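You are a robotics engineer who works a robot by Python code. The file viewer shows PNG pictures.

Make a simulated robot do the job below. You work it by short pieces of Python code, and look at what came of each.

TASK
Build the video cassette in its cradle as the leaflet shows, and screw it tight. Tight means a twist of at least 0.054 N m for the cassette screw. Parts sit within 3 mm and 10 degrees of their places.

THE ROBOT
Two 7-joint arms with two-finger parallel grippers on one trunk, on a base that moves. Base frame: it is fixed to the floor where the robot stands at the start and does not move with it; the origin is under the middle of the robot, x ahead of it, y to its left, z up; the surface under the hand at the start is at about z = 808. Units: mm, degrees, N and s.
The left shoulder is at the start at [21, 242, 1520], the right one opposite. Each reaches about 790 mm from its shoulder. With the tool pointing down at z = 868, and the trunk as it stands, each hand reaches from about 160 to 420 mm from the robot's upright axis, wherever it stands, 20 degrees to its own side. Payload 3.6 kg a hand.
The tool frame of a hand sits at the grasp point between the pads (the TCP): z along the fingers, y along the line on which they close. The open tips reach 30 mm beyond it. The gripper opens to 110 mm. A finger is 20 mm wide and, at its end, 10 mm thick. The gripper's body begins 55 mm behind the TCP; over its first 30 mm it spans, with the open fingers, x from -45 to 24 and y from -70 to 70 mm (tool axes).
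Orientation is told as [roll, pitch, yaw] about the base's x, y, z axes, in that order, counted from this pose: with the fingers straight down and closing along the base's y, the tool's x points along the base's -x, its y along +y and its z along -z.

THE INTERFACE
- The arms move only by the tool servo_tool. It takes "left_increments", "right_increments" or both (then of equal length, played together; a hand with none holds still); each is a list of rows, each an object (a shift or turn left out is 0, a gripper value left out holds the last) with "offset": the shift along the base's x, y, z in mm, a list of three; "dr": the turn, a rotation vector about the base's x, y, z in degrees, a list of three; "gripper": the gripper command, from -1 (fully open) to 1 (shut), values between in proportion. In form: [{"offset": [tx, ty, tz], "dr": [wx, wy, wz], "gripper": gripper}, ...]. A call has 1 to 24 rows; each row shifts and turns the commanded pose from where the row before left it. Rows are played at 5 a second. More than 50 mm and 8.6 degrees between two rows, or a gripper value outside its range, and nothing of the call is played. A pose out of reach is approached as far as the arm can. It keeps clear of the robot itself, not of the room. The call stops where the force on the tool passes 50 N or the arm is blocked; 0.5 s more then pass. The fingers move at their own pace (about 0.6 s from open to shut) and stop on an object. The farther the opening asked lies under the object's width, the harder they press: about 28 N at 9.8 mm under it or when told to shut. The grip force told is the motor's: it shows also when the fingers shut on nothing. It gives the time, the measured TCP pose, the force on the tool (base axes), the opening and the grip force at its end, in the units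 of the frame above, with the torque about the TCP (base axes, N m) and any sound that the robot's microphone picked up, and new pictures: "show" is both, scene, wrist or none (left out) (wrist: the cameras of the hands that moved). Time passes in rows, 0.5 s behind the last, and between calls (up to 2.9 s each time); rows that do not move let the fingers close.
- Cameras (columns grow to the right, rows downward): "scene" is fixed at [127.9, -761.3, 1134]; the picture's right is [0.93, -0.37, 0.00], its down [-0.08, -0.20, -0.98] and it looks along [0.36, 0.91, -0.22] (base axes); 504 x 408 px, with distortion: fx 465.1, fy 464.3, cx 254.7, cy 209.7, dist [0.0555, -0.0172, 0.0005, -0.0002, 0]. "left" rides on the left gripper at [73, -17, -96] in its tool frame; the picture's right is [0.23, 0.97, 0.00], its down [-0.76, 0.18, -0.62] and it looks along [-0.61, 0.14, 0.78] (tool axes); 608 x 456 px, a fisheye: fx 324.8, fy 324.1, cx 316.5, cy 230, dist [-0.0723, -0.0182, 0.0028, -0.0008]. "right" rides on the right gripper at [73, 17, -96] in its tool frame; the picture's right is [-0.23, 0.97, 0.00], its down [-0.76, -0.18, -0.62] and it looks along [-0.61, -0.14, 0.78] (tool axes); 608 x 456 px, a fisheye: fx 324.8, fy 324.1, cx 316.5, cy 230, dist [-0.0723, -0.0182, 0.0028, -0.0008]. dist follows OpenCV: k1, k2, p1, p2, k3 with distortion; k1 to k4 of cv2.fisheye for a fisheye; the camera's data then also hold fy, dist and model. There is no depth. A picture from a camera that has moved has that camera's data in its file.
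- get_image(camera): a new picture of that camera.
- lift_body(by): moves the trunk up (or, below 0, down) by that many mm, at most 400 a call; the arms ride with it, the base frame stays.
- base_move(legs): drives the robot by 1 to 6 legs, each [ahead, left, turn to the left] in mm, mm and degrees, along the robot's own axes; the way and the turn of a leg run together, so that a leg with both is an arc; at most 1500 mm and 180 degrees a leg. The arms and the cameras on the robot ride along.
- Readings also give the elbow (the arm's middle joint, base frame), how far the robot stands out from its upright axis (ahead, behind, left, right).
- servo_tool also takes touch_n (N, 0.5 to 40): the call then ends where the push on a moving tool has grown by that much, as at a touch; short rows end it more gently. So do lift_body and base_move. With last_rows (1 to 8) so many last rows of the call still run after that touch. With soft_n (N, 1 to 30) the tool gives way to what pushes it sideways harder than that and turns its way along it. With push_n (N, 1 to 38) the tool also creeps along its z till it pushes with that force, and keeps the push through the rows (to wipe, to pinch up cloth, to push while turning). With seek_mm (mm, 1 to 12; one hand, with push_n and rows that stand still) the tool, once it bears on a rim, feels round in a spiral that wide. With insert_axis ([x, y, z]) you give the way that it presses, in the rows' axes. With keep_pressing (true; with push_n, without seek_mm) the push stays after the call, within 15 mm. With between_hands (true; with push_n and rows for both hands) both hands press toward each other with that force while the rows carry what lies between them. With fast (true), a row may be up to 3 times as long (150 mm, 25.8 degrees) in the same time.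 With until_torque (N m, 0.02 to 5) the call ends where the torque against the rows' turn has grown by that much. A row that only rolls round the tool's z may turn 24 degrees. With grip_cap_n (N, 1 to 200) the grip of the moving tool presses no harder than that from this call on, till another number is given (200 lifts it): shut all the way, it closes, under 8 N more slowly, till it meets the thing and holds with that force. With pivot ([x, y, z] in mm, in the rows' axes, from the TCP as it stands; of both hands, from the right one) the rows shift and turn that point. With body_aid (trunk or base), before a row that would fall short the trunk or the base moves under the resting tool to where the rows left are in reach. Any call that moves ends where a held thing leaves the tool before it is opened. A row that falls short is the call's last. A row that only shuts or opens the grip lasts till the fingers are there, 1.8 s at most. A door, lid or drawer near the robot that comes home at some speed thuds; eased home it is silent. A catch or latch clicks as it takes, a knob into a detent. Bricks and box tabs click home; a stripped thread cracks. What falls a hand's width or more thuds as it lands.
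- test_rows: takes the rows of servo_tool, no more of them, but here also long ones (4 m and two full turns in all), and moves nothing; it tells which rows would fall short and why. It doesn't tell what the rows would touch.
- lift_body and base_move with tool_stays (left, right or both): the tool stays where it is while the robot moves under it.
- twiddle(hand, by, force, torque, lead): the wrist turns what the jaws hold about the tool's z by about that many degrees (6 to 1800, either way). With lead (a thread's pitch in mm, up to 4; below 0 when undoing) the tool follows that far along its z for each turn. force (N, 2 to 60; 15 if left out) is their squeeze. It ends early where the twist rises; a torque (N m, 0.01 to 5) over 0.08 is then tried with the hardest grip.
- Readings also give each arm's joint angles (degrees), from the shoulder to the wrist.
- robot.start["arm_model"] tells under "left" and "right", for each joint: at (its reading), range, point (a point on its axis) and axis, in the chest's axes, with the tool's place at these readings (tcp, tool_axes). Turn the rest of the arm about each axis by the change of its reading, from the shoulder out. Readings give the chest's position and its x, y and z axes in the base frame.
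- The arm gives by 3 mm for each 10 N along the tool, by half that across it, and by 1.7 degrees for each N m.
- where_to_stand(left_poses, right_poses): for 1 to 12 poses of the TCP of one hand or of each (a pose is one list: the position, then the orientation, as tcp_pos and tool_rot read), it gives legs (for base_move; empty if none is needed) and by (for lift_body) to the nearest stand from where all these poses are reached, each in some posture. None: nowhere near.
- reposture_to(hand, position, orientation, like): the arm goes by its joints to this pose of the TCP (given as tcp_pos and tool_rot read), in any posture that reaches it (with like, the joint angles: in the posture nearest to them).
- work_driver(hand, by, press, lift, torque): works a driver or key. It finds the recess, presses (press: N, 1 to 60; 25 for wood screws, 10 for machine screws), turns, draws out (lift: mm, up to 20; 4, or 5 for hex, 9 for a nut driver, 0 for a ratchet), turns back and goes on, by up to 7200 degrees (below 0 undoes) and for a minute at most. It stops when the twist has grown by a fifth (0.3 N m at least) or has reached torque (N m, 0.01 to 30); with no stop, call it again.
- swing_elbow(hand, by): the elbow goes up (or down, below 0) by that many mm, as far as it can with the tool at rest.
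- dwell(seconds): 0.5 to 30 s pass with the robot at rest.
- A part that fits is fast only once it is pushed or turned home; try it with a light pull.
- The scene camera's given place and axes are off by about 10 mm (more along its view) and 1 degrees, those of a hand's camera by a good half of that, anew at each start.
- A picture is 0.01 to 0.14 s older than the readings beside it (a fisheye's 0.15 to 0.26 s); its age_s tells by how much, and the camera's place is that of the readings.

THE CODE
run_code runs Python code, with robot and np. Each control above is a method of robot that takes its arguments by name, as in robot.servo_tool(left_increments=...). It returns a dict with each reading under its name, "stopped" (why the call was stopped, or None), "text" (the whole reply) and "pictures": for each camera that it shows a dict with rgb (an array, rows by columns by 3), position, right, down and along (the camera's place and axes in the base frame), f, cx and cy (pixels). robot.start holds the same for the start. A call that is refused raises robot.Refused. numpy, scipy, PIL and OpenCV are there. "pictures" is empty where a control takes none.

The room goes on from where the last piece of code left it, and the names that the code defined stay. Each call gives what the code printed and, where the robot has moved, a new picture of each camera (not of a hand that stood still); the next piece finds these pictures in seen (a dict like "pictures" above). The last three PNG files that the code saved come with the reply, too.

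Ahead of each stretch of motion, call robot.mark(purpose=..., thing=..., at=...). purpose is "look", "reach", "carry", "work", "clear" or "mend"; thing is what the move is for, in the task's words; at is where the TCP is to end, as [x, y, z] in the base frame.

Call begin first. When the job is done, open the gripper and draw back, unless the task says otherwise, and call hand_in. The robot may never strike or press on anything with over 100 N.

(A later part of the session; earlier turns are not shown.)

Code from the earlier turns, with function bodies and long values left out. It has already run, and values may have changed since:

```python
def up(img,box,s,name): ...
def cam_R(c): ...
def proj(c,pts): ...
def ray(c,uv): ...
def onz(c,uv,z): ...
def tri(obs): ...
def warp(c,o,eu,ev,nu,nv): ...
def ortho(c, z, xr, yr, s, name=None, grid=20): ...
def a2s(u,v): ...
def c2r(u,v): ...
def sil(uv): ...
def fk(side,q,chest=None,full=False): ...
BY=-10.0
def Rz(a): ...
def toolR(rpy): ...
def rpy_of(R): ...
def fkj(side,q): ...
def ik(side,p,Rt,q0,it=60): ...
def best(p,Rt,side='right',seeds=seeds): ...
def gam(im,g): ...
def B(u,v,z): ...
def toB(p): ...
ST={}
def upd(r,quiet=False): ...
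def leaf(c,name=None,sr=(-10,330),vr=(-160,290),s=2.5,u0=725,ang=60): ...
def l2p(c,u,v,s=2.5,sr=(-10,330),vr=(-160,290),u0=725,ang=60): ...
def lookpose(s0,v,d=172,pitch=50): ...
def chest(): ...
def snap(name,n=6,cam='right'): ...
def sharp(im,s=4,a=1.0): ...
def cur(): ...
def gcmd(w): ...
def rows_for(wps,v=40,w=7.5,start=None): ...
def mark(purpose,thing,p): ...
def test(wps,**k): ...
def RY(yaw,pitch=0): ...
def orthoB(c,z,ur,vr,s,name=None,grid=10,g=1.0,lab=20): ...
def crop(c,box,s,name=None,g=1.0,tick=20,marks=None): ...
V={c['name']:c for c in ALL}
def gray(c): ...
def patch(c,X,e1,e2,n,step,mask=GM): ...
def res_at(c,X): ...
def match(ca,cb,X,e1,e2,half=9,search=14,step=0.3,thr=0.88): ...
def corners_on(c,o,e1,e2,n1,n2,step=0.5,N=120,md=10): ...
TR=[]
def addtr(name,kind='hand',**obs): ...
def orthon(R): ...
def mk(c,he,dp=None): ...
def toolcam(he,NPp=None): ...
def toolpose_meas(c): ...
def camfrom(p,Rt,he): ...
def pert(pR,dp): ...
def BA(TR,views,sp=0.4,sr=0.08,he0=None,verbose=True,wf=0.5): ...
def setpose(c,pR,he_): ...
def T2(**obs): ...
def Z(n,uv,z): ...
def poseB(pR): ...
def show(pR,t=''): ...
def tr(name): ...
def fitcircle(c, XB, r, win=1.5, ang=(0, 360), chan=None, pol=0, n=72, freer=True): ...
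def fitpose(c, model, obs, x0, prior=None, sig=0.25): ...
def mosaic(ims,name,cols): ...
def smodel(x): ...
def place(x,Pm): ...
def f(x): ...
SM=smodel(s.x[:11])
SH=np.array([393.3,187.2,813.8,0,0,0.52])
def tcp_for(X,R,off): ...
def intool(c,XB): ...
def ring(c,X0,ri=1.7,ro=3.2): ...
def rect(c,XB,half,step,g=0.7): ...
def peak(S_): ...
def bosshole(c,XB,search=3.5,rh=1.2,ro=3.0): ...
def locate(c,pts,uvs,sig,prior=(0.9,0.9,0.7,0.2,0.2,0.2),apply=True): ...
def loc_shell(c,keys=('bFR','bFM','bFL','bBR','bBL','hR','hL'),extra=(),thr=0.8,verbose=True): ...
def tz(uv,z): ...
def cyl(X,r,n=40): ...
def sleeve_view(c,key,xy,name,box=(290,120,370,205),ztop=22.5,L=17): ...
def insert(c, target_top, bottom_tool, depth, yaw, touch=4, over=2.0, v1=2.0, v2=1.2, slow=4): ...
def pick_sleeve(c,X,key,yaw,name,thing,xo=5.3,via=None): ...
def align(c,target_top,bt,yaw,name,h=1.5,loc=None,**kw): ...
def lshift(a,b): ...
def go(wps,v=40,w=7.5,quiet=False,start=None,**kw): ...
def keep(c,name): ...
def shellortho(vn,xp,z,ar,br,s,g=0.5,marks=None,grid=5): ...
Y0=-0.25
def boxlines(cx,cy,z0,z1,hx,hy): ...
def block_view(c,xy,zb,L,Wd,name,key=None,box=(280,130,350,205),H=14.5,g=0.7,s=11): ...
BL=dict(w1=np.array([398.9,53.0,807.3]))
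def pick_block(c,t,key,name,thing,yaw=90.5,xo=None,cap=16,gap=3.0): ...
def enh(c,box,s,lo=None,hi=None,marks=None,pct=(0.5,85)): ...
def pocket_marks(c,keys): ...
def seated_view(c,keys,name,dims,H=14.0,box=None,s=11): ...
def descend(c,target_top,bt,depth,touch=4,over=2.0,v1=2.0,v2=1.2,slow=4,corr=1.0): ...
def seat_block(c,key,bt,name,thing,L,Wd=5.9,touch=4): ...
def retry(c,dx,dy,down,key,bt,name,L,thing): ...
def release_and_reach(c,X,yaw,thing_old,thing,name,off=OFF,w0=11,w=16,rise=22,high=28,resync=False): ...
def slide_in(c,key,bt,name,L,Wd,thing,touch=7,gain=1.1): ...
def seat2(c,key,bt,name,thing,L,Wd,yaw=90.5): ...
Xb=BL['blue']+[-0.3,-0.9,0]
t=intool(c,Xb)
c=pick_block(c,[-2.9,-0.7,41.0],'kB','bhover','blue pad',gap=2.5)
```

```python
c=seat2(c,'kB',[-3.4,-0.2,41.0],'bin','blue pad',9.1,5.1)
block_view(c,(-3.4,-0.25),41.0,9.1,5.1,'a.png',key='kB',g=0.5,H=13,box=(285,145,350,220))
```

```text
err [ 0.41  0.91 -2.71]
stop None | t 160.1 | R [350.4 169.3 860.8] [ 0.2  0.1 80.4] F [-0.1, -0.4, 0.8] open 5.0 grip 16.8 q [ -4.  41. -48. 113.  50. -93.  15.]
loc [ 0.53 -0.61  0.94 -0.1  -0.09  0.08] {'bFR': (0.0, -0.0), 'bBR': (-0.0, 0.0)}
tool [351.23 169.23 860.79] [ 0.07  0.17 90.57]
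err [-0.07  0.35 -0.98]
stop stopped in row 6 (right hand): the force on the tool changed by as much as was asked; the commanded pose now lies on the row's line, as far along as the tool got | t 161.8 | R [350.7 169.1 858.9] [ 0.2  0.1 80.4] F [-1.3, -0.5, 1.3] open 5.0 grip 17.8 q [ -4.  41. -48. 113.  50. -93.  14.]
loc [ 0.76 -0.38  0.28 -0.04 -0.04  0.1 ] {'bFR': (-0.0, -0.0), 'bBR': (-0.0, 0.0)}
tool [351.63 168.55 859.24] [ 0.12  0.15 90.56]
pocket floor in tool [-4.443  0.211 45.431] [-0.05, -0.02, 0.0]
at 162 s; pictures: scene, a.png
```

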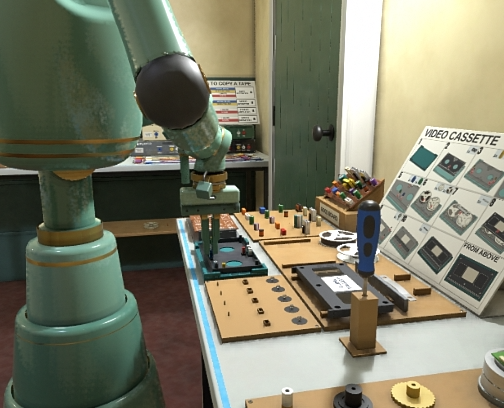

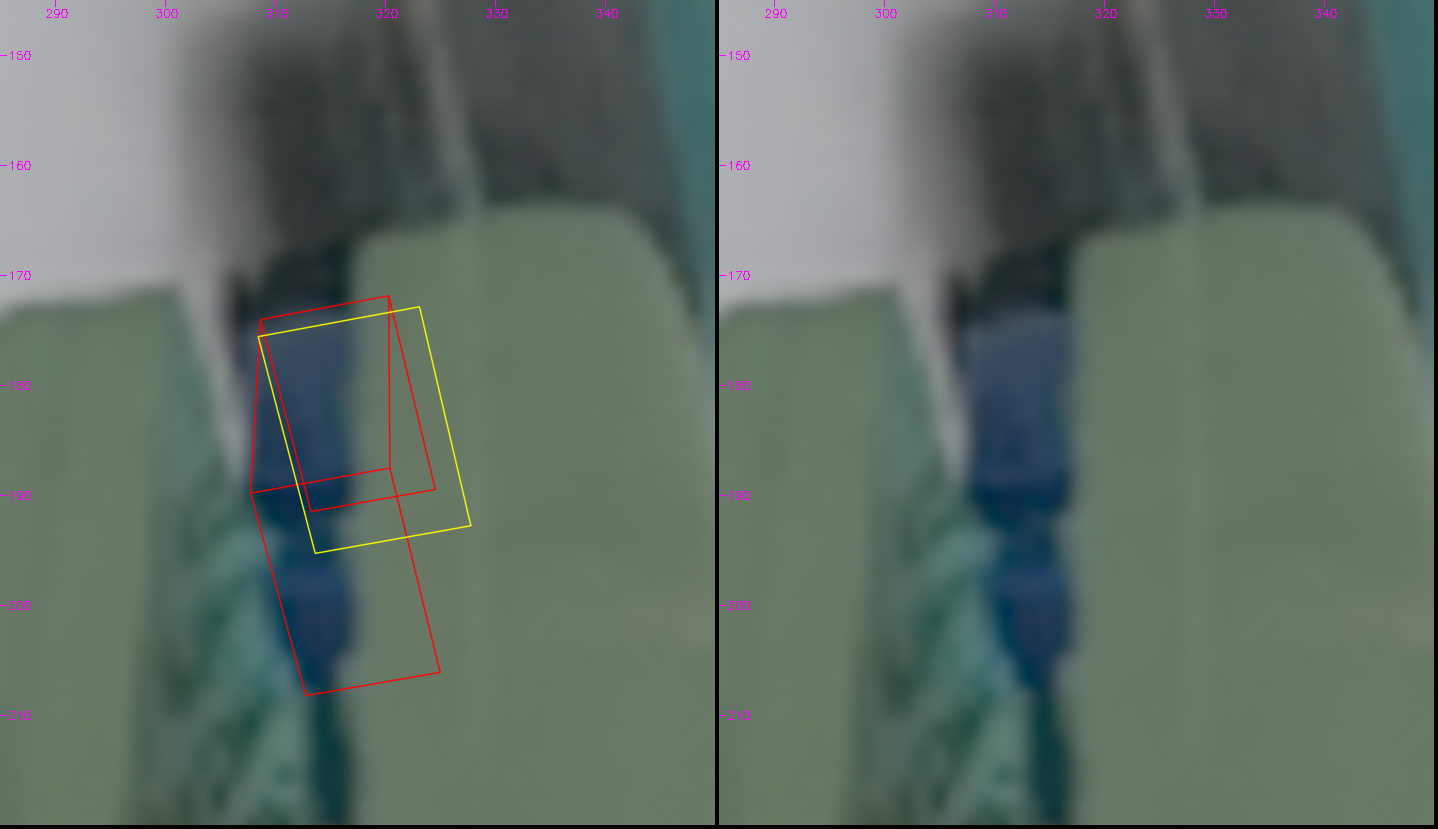

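```python
c=slide_in(c,'kB',[-3.5,-0.2,40.6],'bin2',9.1,5.1,'blue pad',gain=0.95)
block_view(c,(-3.4,-0.25),41.0,9.1,5.1,'a.png',key='kB',g=0.5,H=13,box=(285,145,350,220))
```

```text
err [-0.43  0.93  0.17]
stop stopped in row 12 (right hand): the force on the tool changed by as much as was asked; the commanded pose now lies on the row's line, as far along as the tool got | t 164.9 | R [351.  169.9 854.5] [ 0.2  0.1 80.4] F [-0.8, -0.5, 1.2] open 5.0 grip 17.4 q [ -4.  41. -48. 112.  49. -92.  14.]
loc [ 1.06  0.03  0.18 -0.02 -0.03  0.1 ] {'bFR': (-0.0, -0.0), 'bBR': (0.0, 0.0)}
tool [351.38 170.26 854.48] [ 0.18  0.1  90.56]
pocket floor in tool [-2.682 -0.052 41.077] [0.01, -0.02, -0.03]
at 165 s; pictures: scene, right, a.png
```

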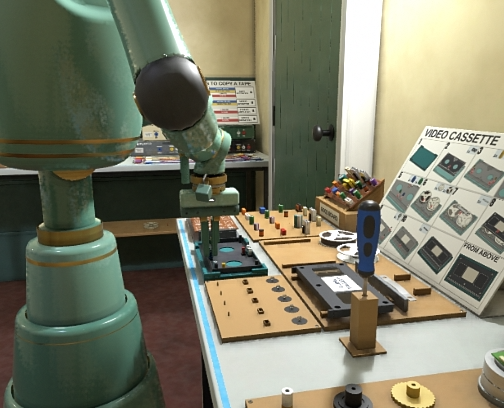

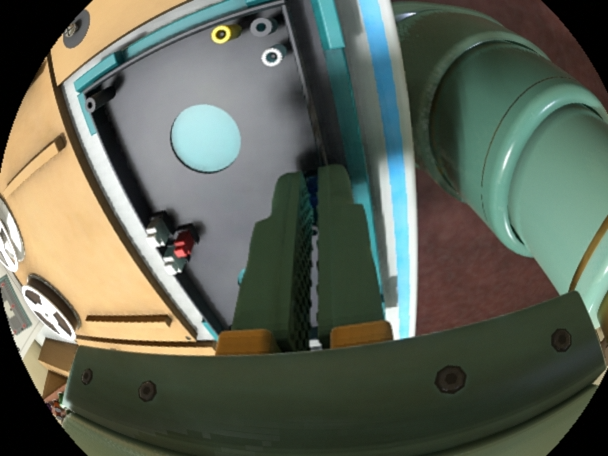

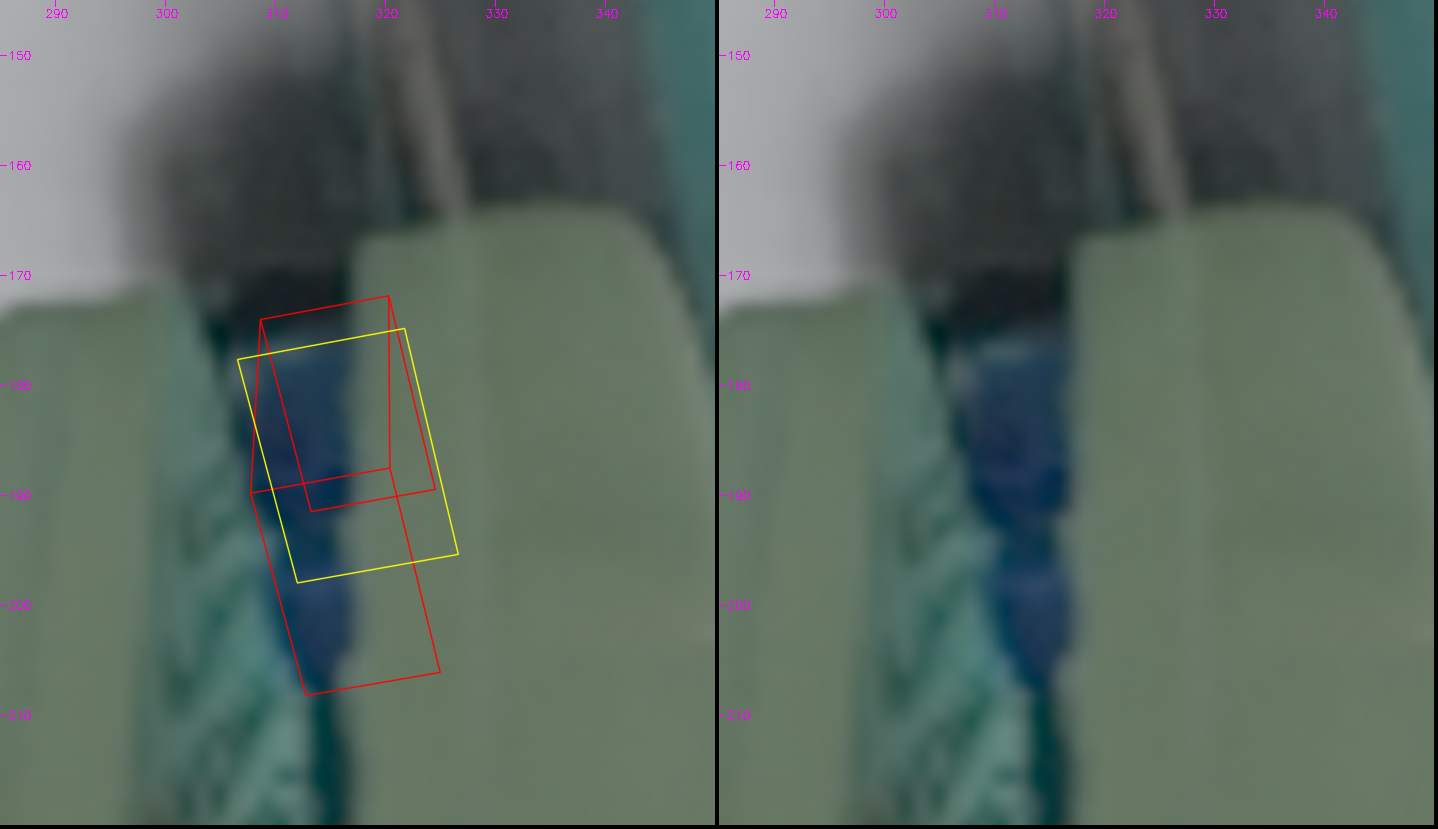

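```python
mosaic([crop(V['shell0'],(245,175,490,305),5,g=1.6,tick=10),crop(V['shellpre'],(15,60,235,350),3.5,g=1.6,tick=20)],'a.png',1)
mosaic([crop(V['s2hover'],(0,215,125,360),6,g=1.3,tick=10),crop(V['w1hover'],(0,135,135,340),5,g=1.3,tick=10)],'b.png',2)
print(T2(stand=(231.8,97.5),shell90=(111.5,137.2),shell0=(308.3,263),shellpre=(69.5,170.5)))
print(T2(stand=(309.8,110),shell0=(433,242.3)))
```

```text
(array([651.75, 139.06, 826.04]), [array([-0.2,  0.1]), array([-0.,  1.]), array([-0.3, -0.9]), array([-0.5, -0.1])])
(array([650.62, 243.16, 827.16]), [array([-0.1,  0. ]), array([ 0.1, -0. ])])
at 165 s; pictures: b.png
```

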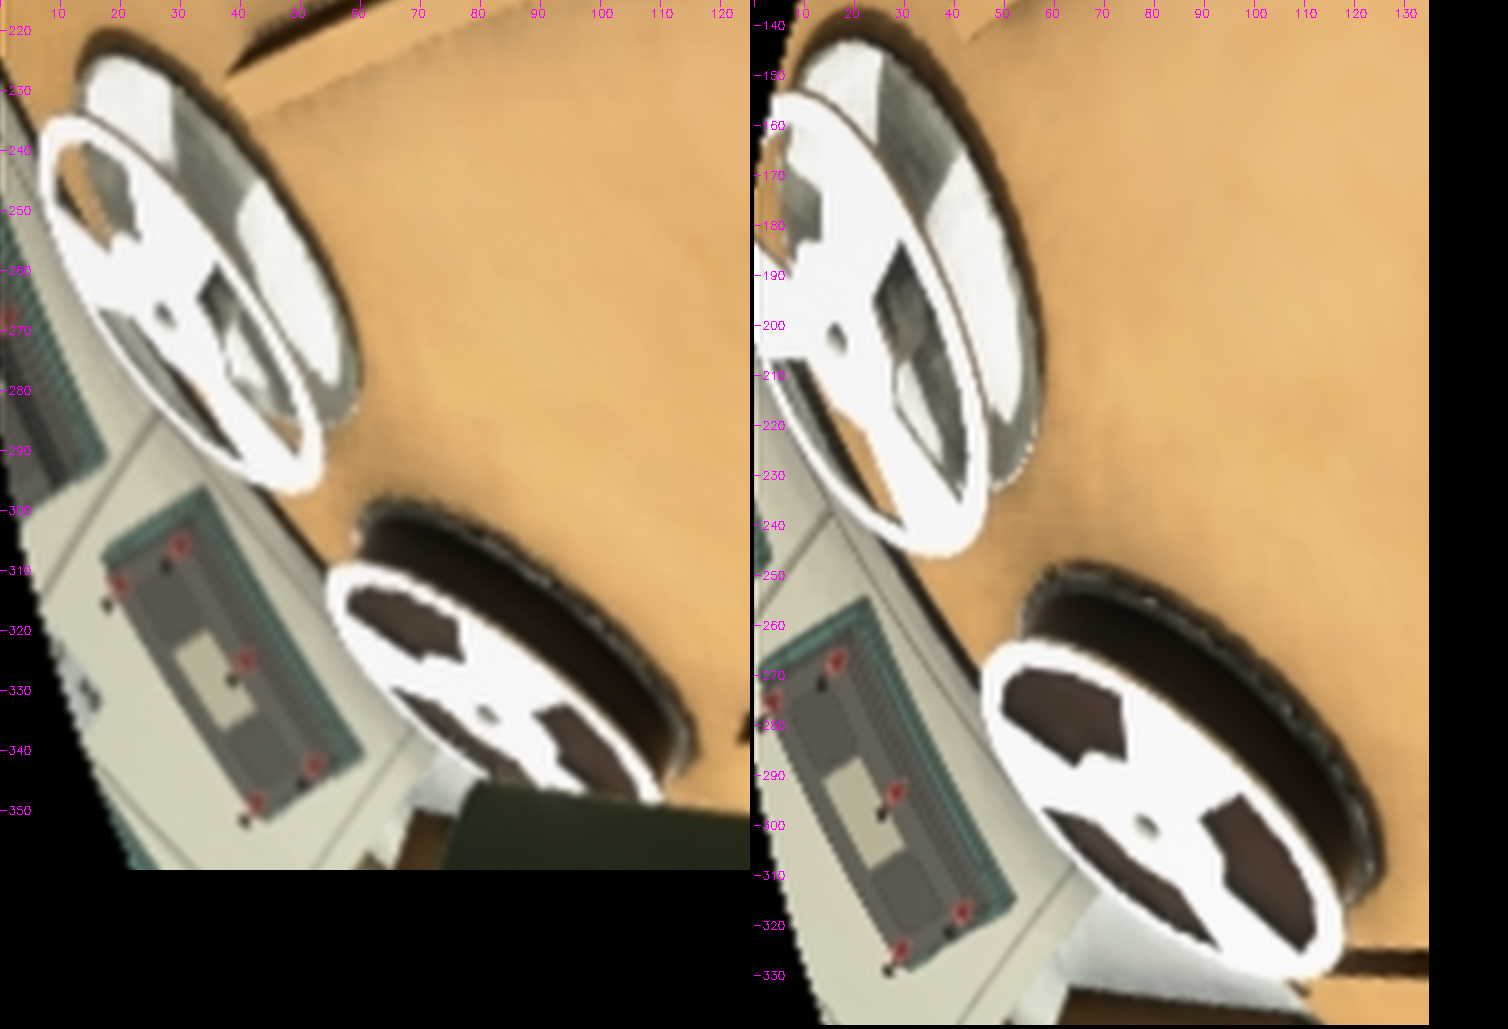

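```python
for nm,(u,v) in dict(empty=(651.7,139),full=(650.6,243.2)).items():
    for vn in('stand','shell0','shell90','w1hover','s2hover'):
        out=[]
        for z in(823,825,827):
            X,rr,e=fitcircle(V[vn],(u,v,z),43,2.5,chan=(0,0,-1));out.append('%s r%.1f e%.2f'%(np.round(X,1),rr,e))
        print(nm,vn,' | '.join(out))
print(T2(stand=(231.8,97.5),w1hover=(16.6,202.5)),T2(stand=(309.8,110),w1hover=(78.6,300.3)))
X,rr,e=fitcircle(V['w1hover'],(651.7,140,811),43,3,ang=(110,250),chan=(0,0,-1));print(X,rr,e)
for z in (809,811,813): print(z,fitcircle(V['w1hover'],(651.7,140,z),43,3,ang=(110,250),chan=(0,0,-1),freer=False))
```

```text
empty stand [653.9 138.8 823. ] r43.5 e0.32 | [653.2 139.2 825. ] r43.3 e0.34 | [652.6 139.6 827. ] r43.1 e0.26
empty shell0 [654.9 138.3 823. ] r43.5 e0.21 | [653.  138.8 825. ] r43.0 e0.19 | [651.1 139.3 827. ] r42.6 e0.21
empty shell90 [654.3 139.2 823. ] r43.4 e0.14 | [652.7 138.9 825. ] r42.8 e0.14 | [650.9 138.6 827. ] r42.3 e0.16
empty w1hover [655.4 139.5 823. ] r43.6 e0.14 | [651.5 139.2 825. ] r42.8 e0.12 | [647.6 138.9 827. ] r42.1 e0.12
empty s2hover [658.  141.6 823. ] r43.7 e0.20 | [653.7 140.4 825. ] r43.1 e0.37 | [648.6 139.1 827. ] r42.6 e0.31
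full stand [652.6 243.9 823. ] r43.6 e0.27 | [652.  243.7 825. ] r43.3 e0.25 | [651.4 243.7 827. ] r43.1 e0.28
full shell0 [653.6 244.1 823. ] r43.7 e0.22 | [651.7 243.6 825. ] r43.2 e0.20 | [649.7 243.  827. ] r42.7 e0.21
full shell90 [653.4 244.7 823. ] r43.6 e0.08 | [651.7 243.1 825. ] r43.0 e0.08 | [650.  241.5 827. ] r42.5 e0.10
full w1hover [654.7 246.  823. ] r43.9 e0.21 | [651.1 243.9 825. ] r43.2 e0.24 | [647.1 241.8 827. ] r42.5 e0.19
full s2hover [654.4 245.1 823. ] r42.4 e0.09 | [651.4 243.8 825. ] r42.7 e0.18 | [647.7 242.8 827. ] r43.4 e0.16
(array([651.89, 139.03, 824.9 ]), [array([-0.,  0.]), array([0., 0.])]) (array([650.99, 243.41, 825.64]), [array([ 0.1, -0. ]), array([-0.1, -0.1])])
[648.619 138.991 811.   ] 42.162994060887996 0.24213703028189332
809 (array([652.344, 139.35 , 809.   ]), 43, 0.24542991847305556)
811 (array([649.782, 138.958, 811.   ]), 43, 0.2797854257497183)
813 (array([646.853, 138.275, 813.   ]), 43, 0.2944821344640441)
at 165 s; pictures: none, as the robot has not moved
```

```python
Xl=np.array([toB(t['X']) for t in TR if t['kind']=='leaf']);co=np.linalg.lstsq(np.c_[np.ones(len(Xl)),Xl[:,1],Xl[:,2]-810],Xl[:,0],rcond=None)[0];print(co)
REEL=dict(full=np.array([651.6,243.6,824.8]),empty=np.array([652.3,139.2,824.8]))
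pt=REEL['full']+[0,0,25.3]
test([dict(p=cur()[0]+[0,0,40]),dict(p=pt+[0,0,40],R=RY(90.5)),dict(p=pt)])
print(ST['chest position'],ST['left_tcp_pos'],ST['trunk travel left (down, up)'])
orthoB(V['stand'],809,(590,760),(60,360),4.5,'a.png',g=1.0)
```

```text
[727.569  -0.01    0.578]
every row is in reach
[131.4, 268.1, 1389.9] [432.8, 419.8, 935.9] [-502.0, 261.0]
at 165 s; pictures: scene, a.png
```

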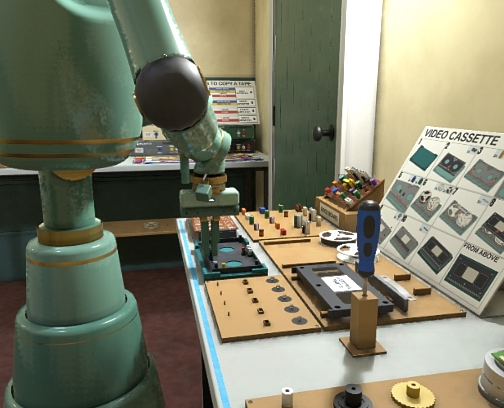

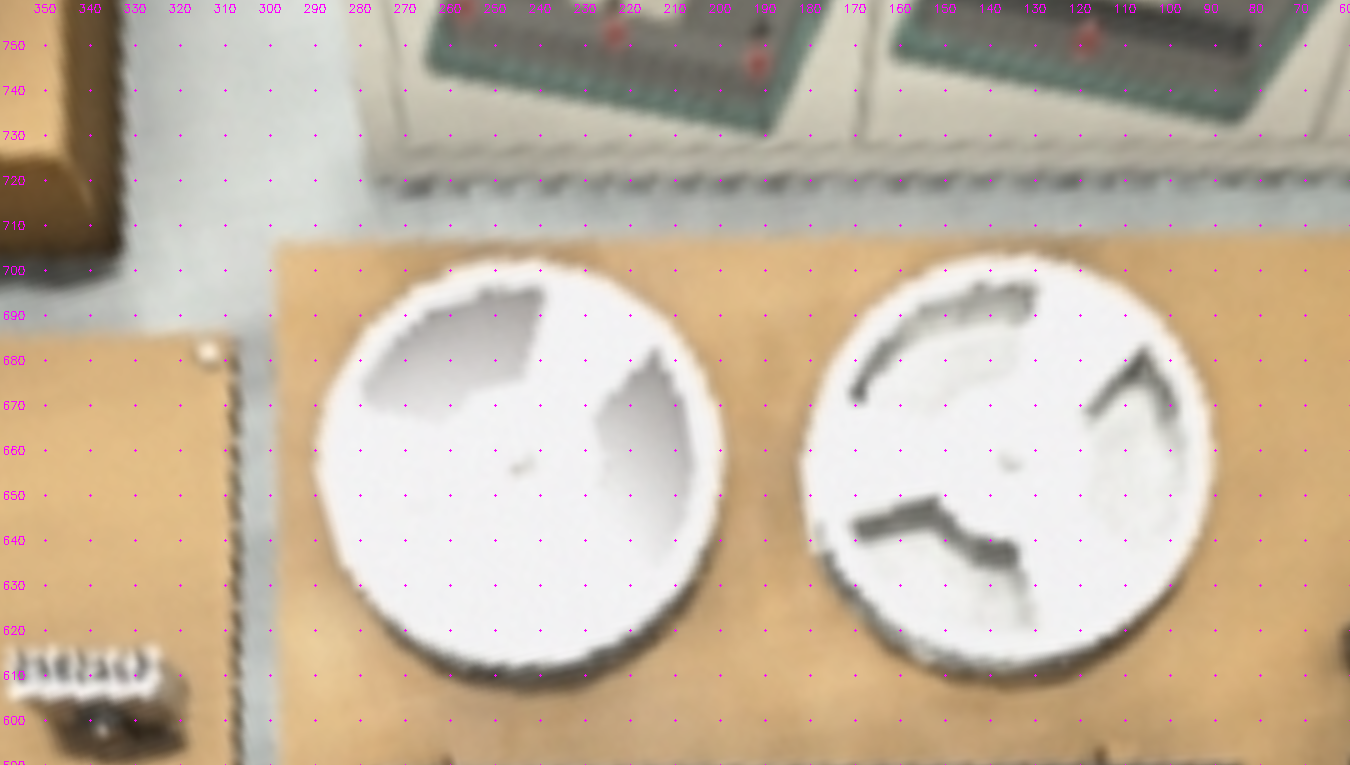

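```python
c=release_and_reach(c,REEL['full'],90.5,'blue pad','full reel','r1pre',off=[0,Y0,25.0],w0=10,w=99,rise=24,high=36)
seated_view(V['r1pre_prev'],['kB'],'b.png',[(9.1,5.1)],H=13,s=8)
X,rr,e=fitcircle(c,REEL['full'],42.8,2.5,chan=(0,0,-1));print(X,rr,e,intool(c,X))
crop(c,(150,40,500,330),4,'a.png',g=1.2,marks=[(proj(c,cyl(X,rr)@Rz(BY).T),(255,0,0))])
```

```text
loc [ 0.37 -0.35 -1.65  0.08  0.05  0.04] {'bFR': (-0.1, 0.1), 'bFM': (0.1, -0.1), 'bBR': (0.0, -0.2), 'hR': (-0.5, 0.8)}
tool [349.89 170.81 876.39] [ 0.38  0.   90.53]
stop None | t 169.4 | R [651.6 242.3 849.5] [ 0.1  0.3 80.3] F [0.0, -0.2, 0.5] open 99.2 grip 0.1 q [ 44.  15. -44.  33.  63. -78. -34.]
 [652.27 244.1  850.25] [ 0.    0.22 90.39]
[651.35  243.598 849.8  ]
[653.834 246.075 824.8  ] 43.620155878938355 0.10855740375857081 [-2.065 -1.583 25.443]
at 169 s; pictures: scene, right, b.png, a.png
```

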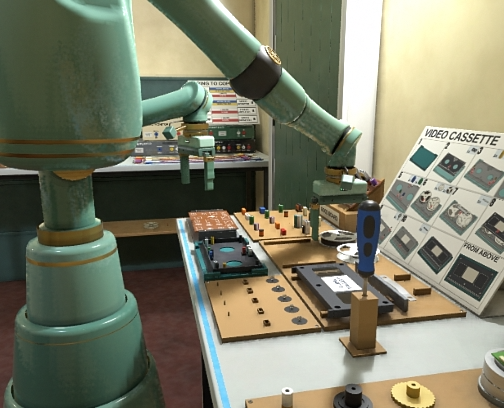

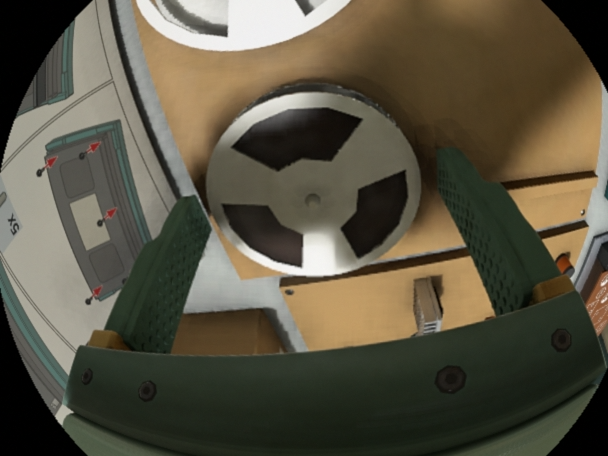

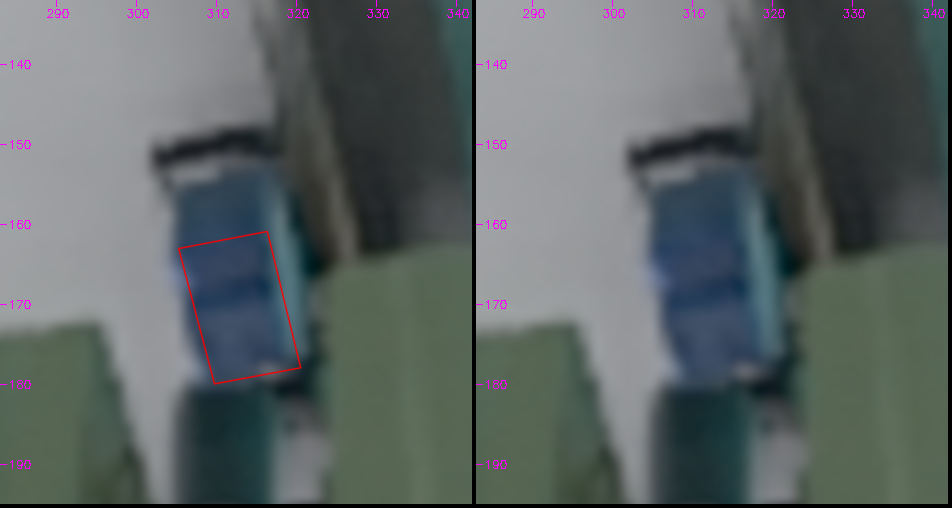

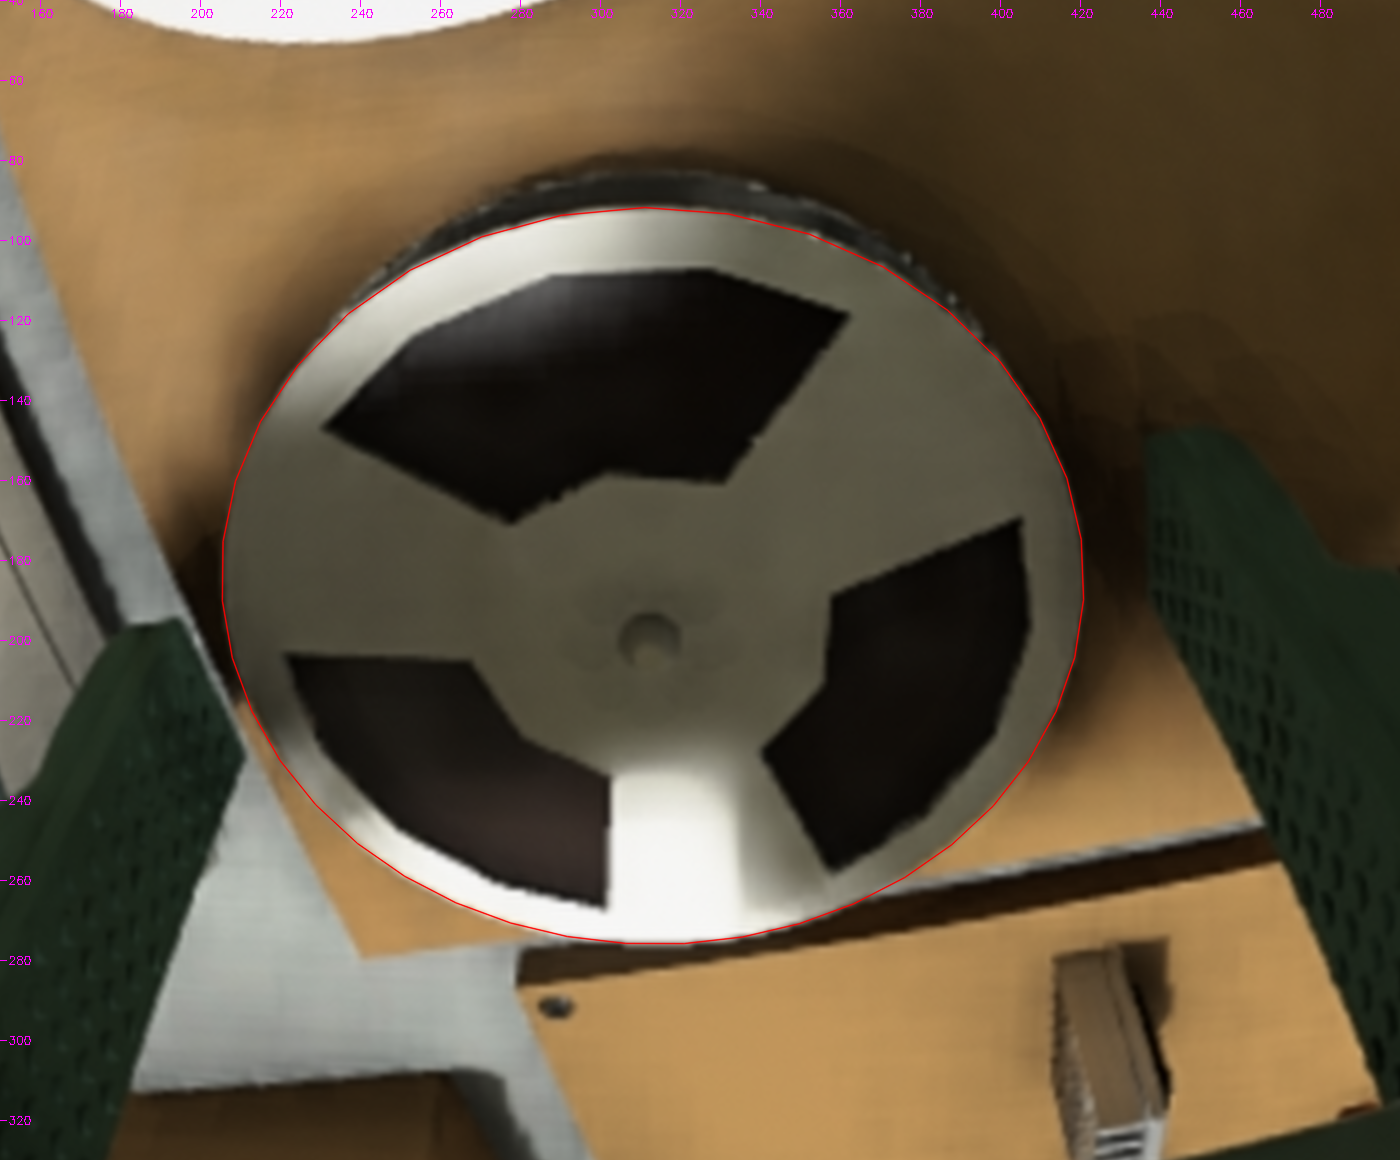

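```python
est=poseB(c['tool']);p=est[0]+est[1]@np.array([-0.7,-1.0,-1.5])
r=go([dict(p=p),dict(g=gcmd(70)),dict(n=2)],start=est,grip_cap_n=16)
if 80<ST['right_opening']<89:
    pp=place(SH,SM['hL'])+[0,0,41.5+14.5]
    mark('carry','full reel',pp)
    r=go([dict(p=p+[0,0,8],v=4),dict(p=p+[-15,0,32],v=20),dict(p=pp+[25,0,14],R=RY(90.5)),dict(p=pp+[0,0,6],v=14),dict(p=pp,v=3),dict(n=1)],start=(p,est[1]))
    c=snap('r1hover');loc_shell(c,keys=('bFR','bFM','bFL','bBR','bBL','hR'));print('hole in tool',intool(c,place(SH,SM['hL'])))
    est=poseB(c['tool'])
    for zt in(24,25,26):
        X,rr,e=fitcircle(c,est[0]+est[1]@np.array([0,0,zt]),42.8,2.5,chan=(0,0,-1));print(zt,np.round(intool(c,X),2),rr,e)
    crop(c,(150,20,500,330),4,'a.png',g=0.8)
```

```text
stop None | t 171.1 | R [652.4 243.1 851.4] [ 0.1  0.3 80.3] F [-0.3, 0.3, -0.2] open 85.3 grip 16.8 q [ 44.  15. -44.  33.  63. -79. -34.]
stop None | t 174.2 | R [394.1 231.6 869.5] [ 0.1  0.3 80.4] F [0.4, -0.3, 0.0] open 85.3 grip 16.0 q [   7.   32.  -50.  106.   56. -101.   16.]
loc [-0.63 -0.2   1.98  0.05  0.06 -0.18] {'bFM': (0.0, -0.1), 'bFL': (-0.0, 0.1)}
tool [392.63 231.09 870.89] [ 0.12  0.27 90.33]
hole in tool [-1.348 -0.391 57.085]
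24 [-0.23  0.07 24.  ] 42.43131233906992 0.0848448311949888
25 [-0.87 -0.06 25.  ] 42.83433072056545 0.0779357049509291
26 [-1.49 -0.21 25.99] 43.23104237534272 0.08315039195059626
at 174 s; pictures: scene, right, a.png
```

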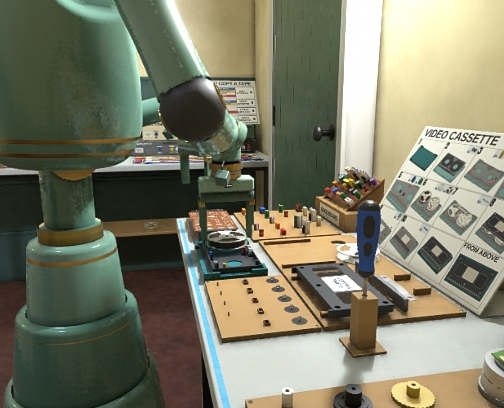

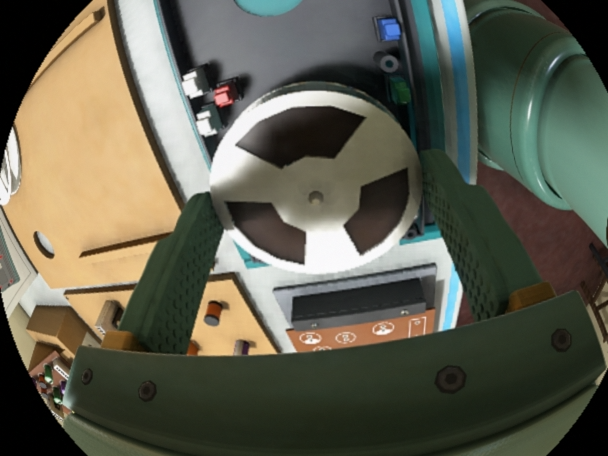

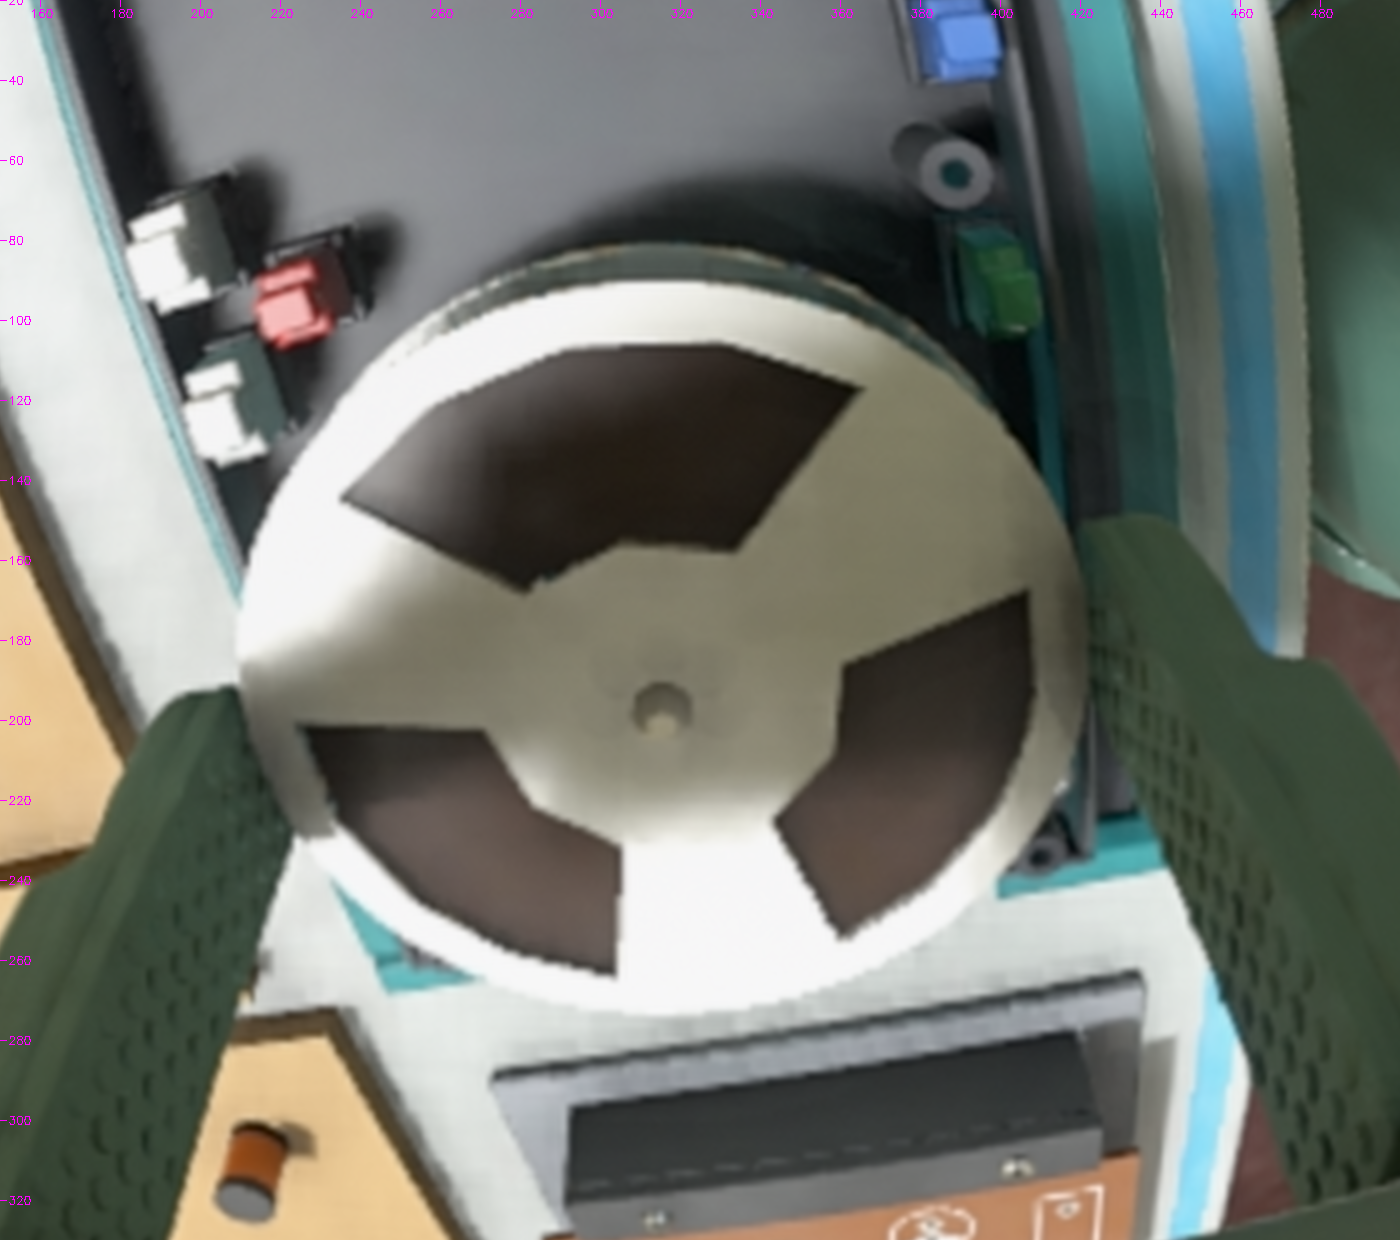

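```python
def set_reel(c,key,bt,name,thing):
    est=poseB(c['tool']);tg=place(SH,SM[key]);err=tg-(est[0]+est[1]@np.array(bt));print('err',np.round(err,2));p=est[0]+err
    mark('carry',thing,p)
    r=go([dict(p=np.r_[p[:2],est[0][2]-2.5]),dict(p=p+[0,0,5],v=2.5),dict(p=p-[0,0,3.5],v=1.0)],start=est,touch_n=5)
    c=snap(name);loc_shell(c,keys=('bFR','bFM','bFL','bBR','bBL'));print('hole in tool',intool(c,tg),ST['right_torque'])
    est=poseB(c['tool']);X,rr,e=fitcircle(c,est[0]+est[1]@np.array([0,0,25.4]),43,2.5,chan=(0,0,-1));print(np.round(intool(c,X),2),rr,e)
    crop(c,(150,20,500,330),4,'a.png',g=0.7);return c
c=set_reel(c,'hL',[-1.1,-0.1,41.4],'r1in','full reel')
```

```text
err [  0.26   0.17 -15.69]
stop stopped in row 10 (right hand): the force on the tool changed by as much as was asked; the commanded pose now lies on the row's line, as far along as the tool got | t 176.7 | R [391.6 229.8 858.1] [ 0.1  0.3 80.3] F [-0.1, 0.5, -1.3] open 85.3 grip 16.4 q [  7.  32. -50. 103.  55. -99.  14.]
loc [ 0.3   0.67  0.17  0.03  0.03 -0.05] {'bFM': (0.0, -0.0), 'bFL': (-0.0, 0.0), 'bBL': (0.0, -0.0)}
tool [391.74 231.06 857.13] [ 0.1   0.22 90.37]
hole in tool [-1.266 -1.234 43.32 ] [0.02, 0.0, 0.0]
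[-1.19 -0.11 25.4 ] 43.05466220225706 0.06705925681864214
at 177 s; pictures: scene, right, a.png
```

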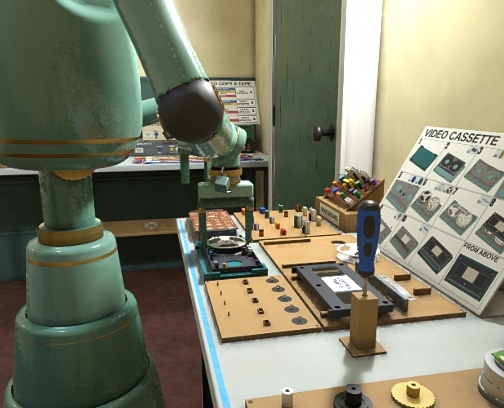

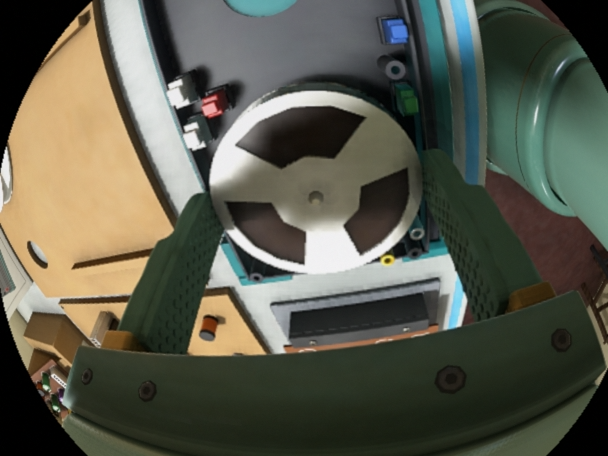

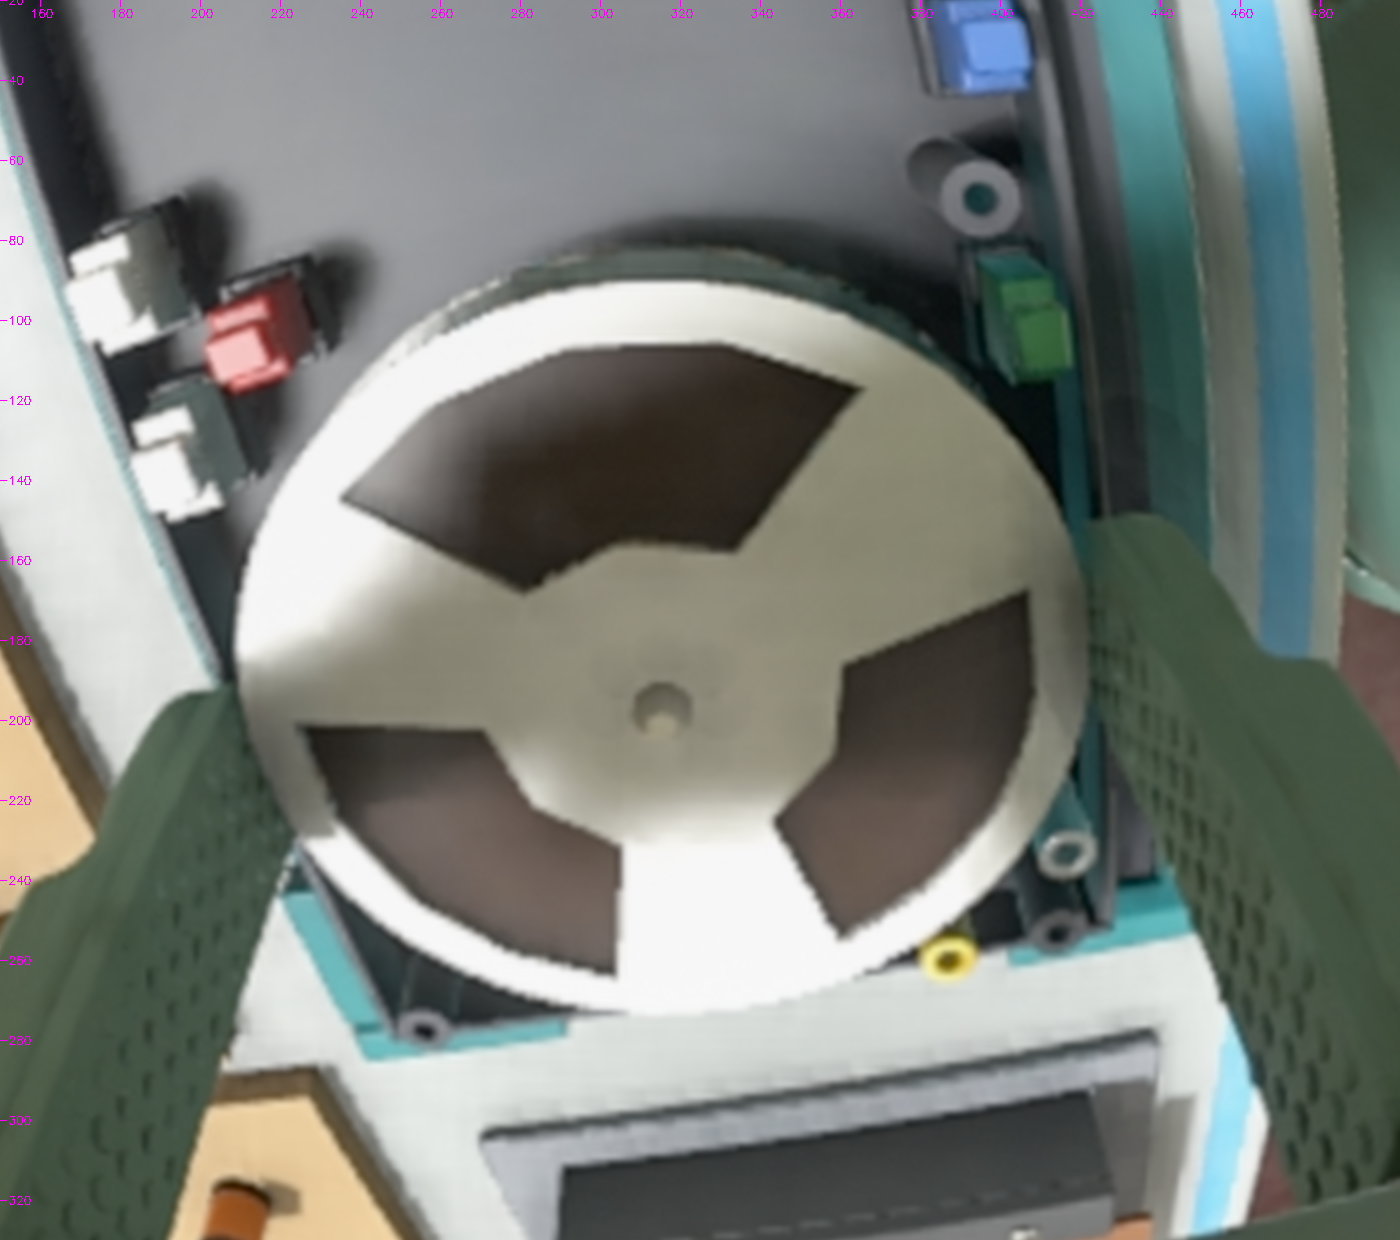

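```python
def nudge_down(c,tg,bt,down,name,touch=5,gain=1.0,loc=None):
    est=poseB(c['tool']);err=tg-(est[0]+est[1]@np.array(bt));print('err',np.round(err,2));p=est[0]+err*[gain,gain,0]
    r=go([dict(p=p+[0,0,0.2],n=2),dict(p=p-[0,0,down],v=0.8)],start=est,touch_n=touch)
    c=snap(name);(loc or (lambda c:loc_shell(c,keys=('bFR','bFM','bFL','bBR','bBL'))))(c);print('target in tool',intool(c,tg),ST['right_torque']);return c
c=nudge_down(c,place(SH,SM['hL']),[-1.15,-0.1,41.4],6,'r1in2')
est=poseB(c['tool']);X,rr,e=fitcircle(c,est[0]+est[1]@np.array([0,0,25.4]),43,2.5,chan=(0,0,-1));print(np.round(intool(c,X),2),rr,e)
crop(c,(150,20,500,330),4,'a.png',g=0.7)
```

```text
err [ 1.13  0.12 -1.92]
stop stopped in row 5 (right hand): the force on the tool changed by as much as was asked; the commanded pose now lies on the row's line, as far along as the tool got | t 178.3 | R [393.3 231.6 857. ] [ 0.1  0.3 80.3] F [0.0, -0.7, -1.1] open 85.3 grip 16.5 q [  7.  32. -50. 103.  55. -99.  14.]
loc [ 0.03 -0.46  0.24  0.07  0.01  0.05] {'bFM': (0.0, -0.1), 'bFL': (-0.2, 0.1), 'bBL': (0.2, 0.0)}
tool [393.45 230.89 857.05] [ 0.1   0.21 90.39]
target in tool [-1.448  0.477 43.245] [0.0, 0.02, -0.01]
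[-1.16 -0.14 25.4 ] 43.042703731089986 0.07600762999118647
at 178 s; pictures: scene, a.png
```

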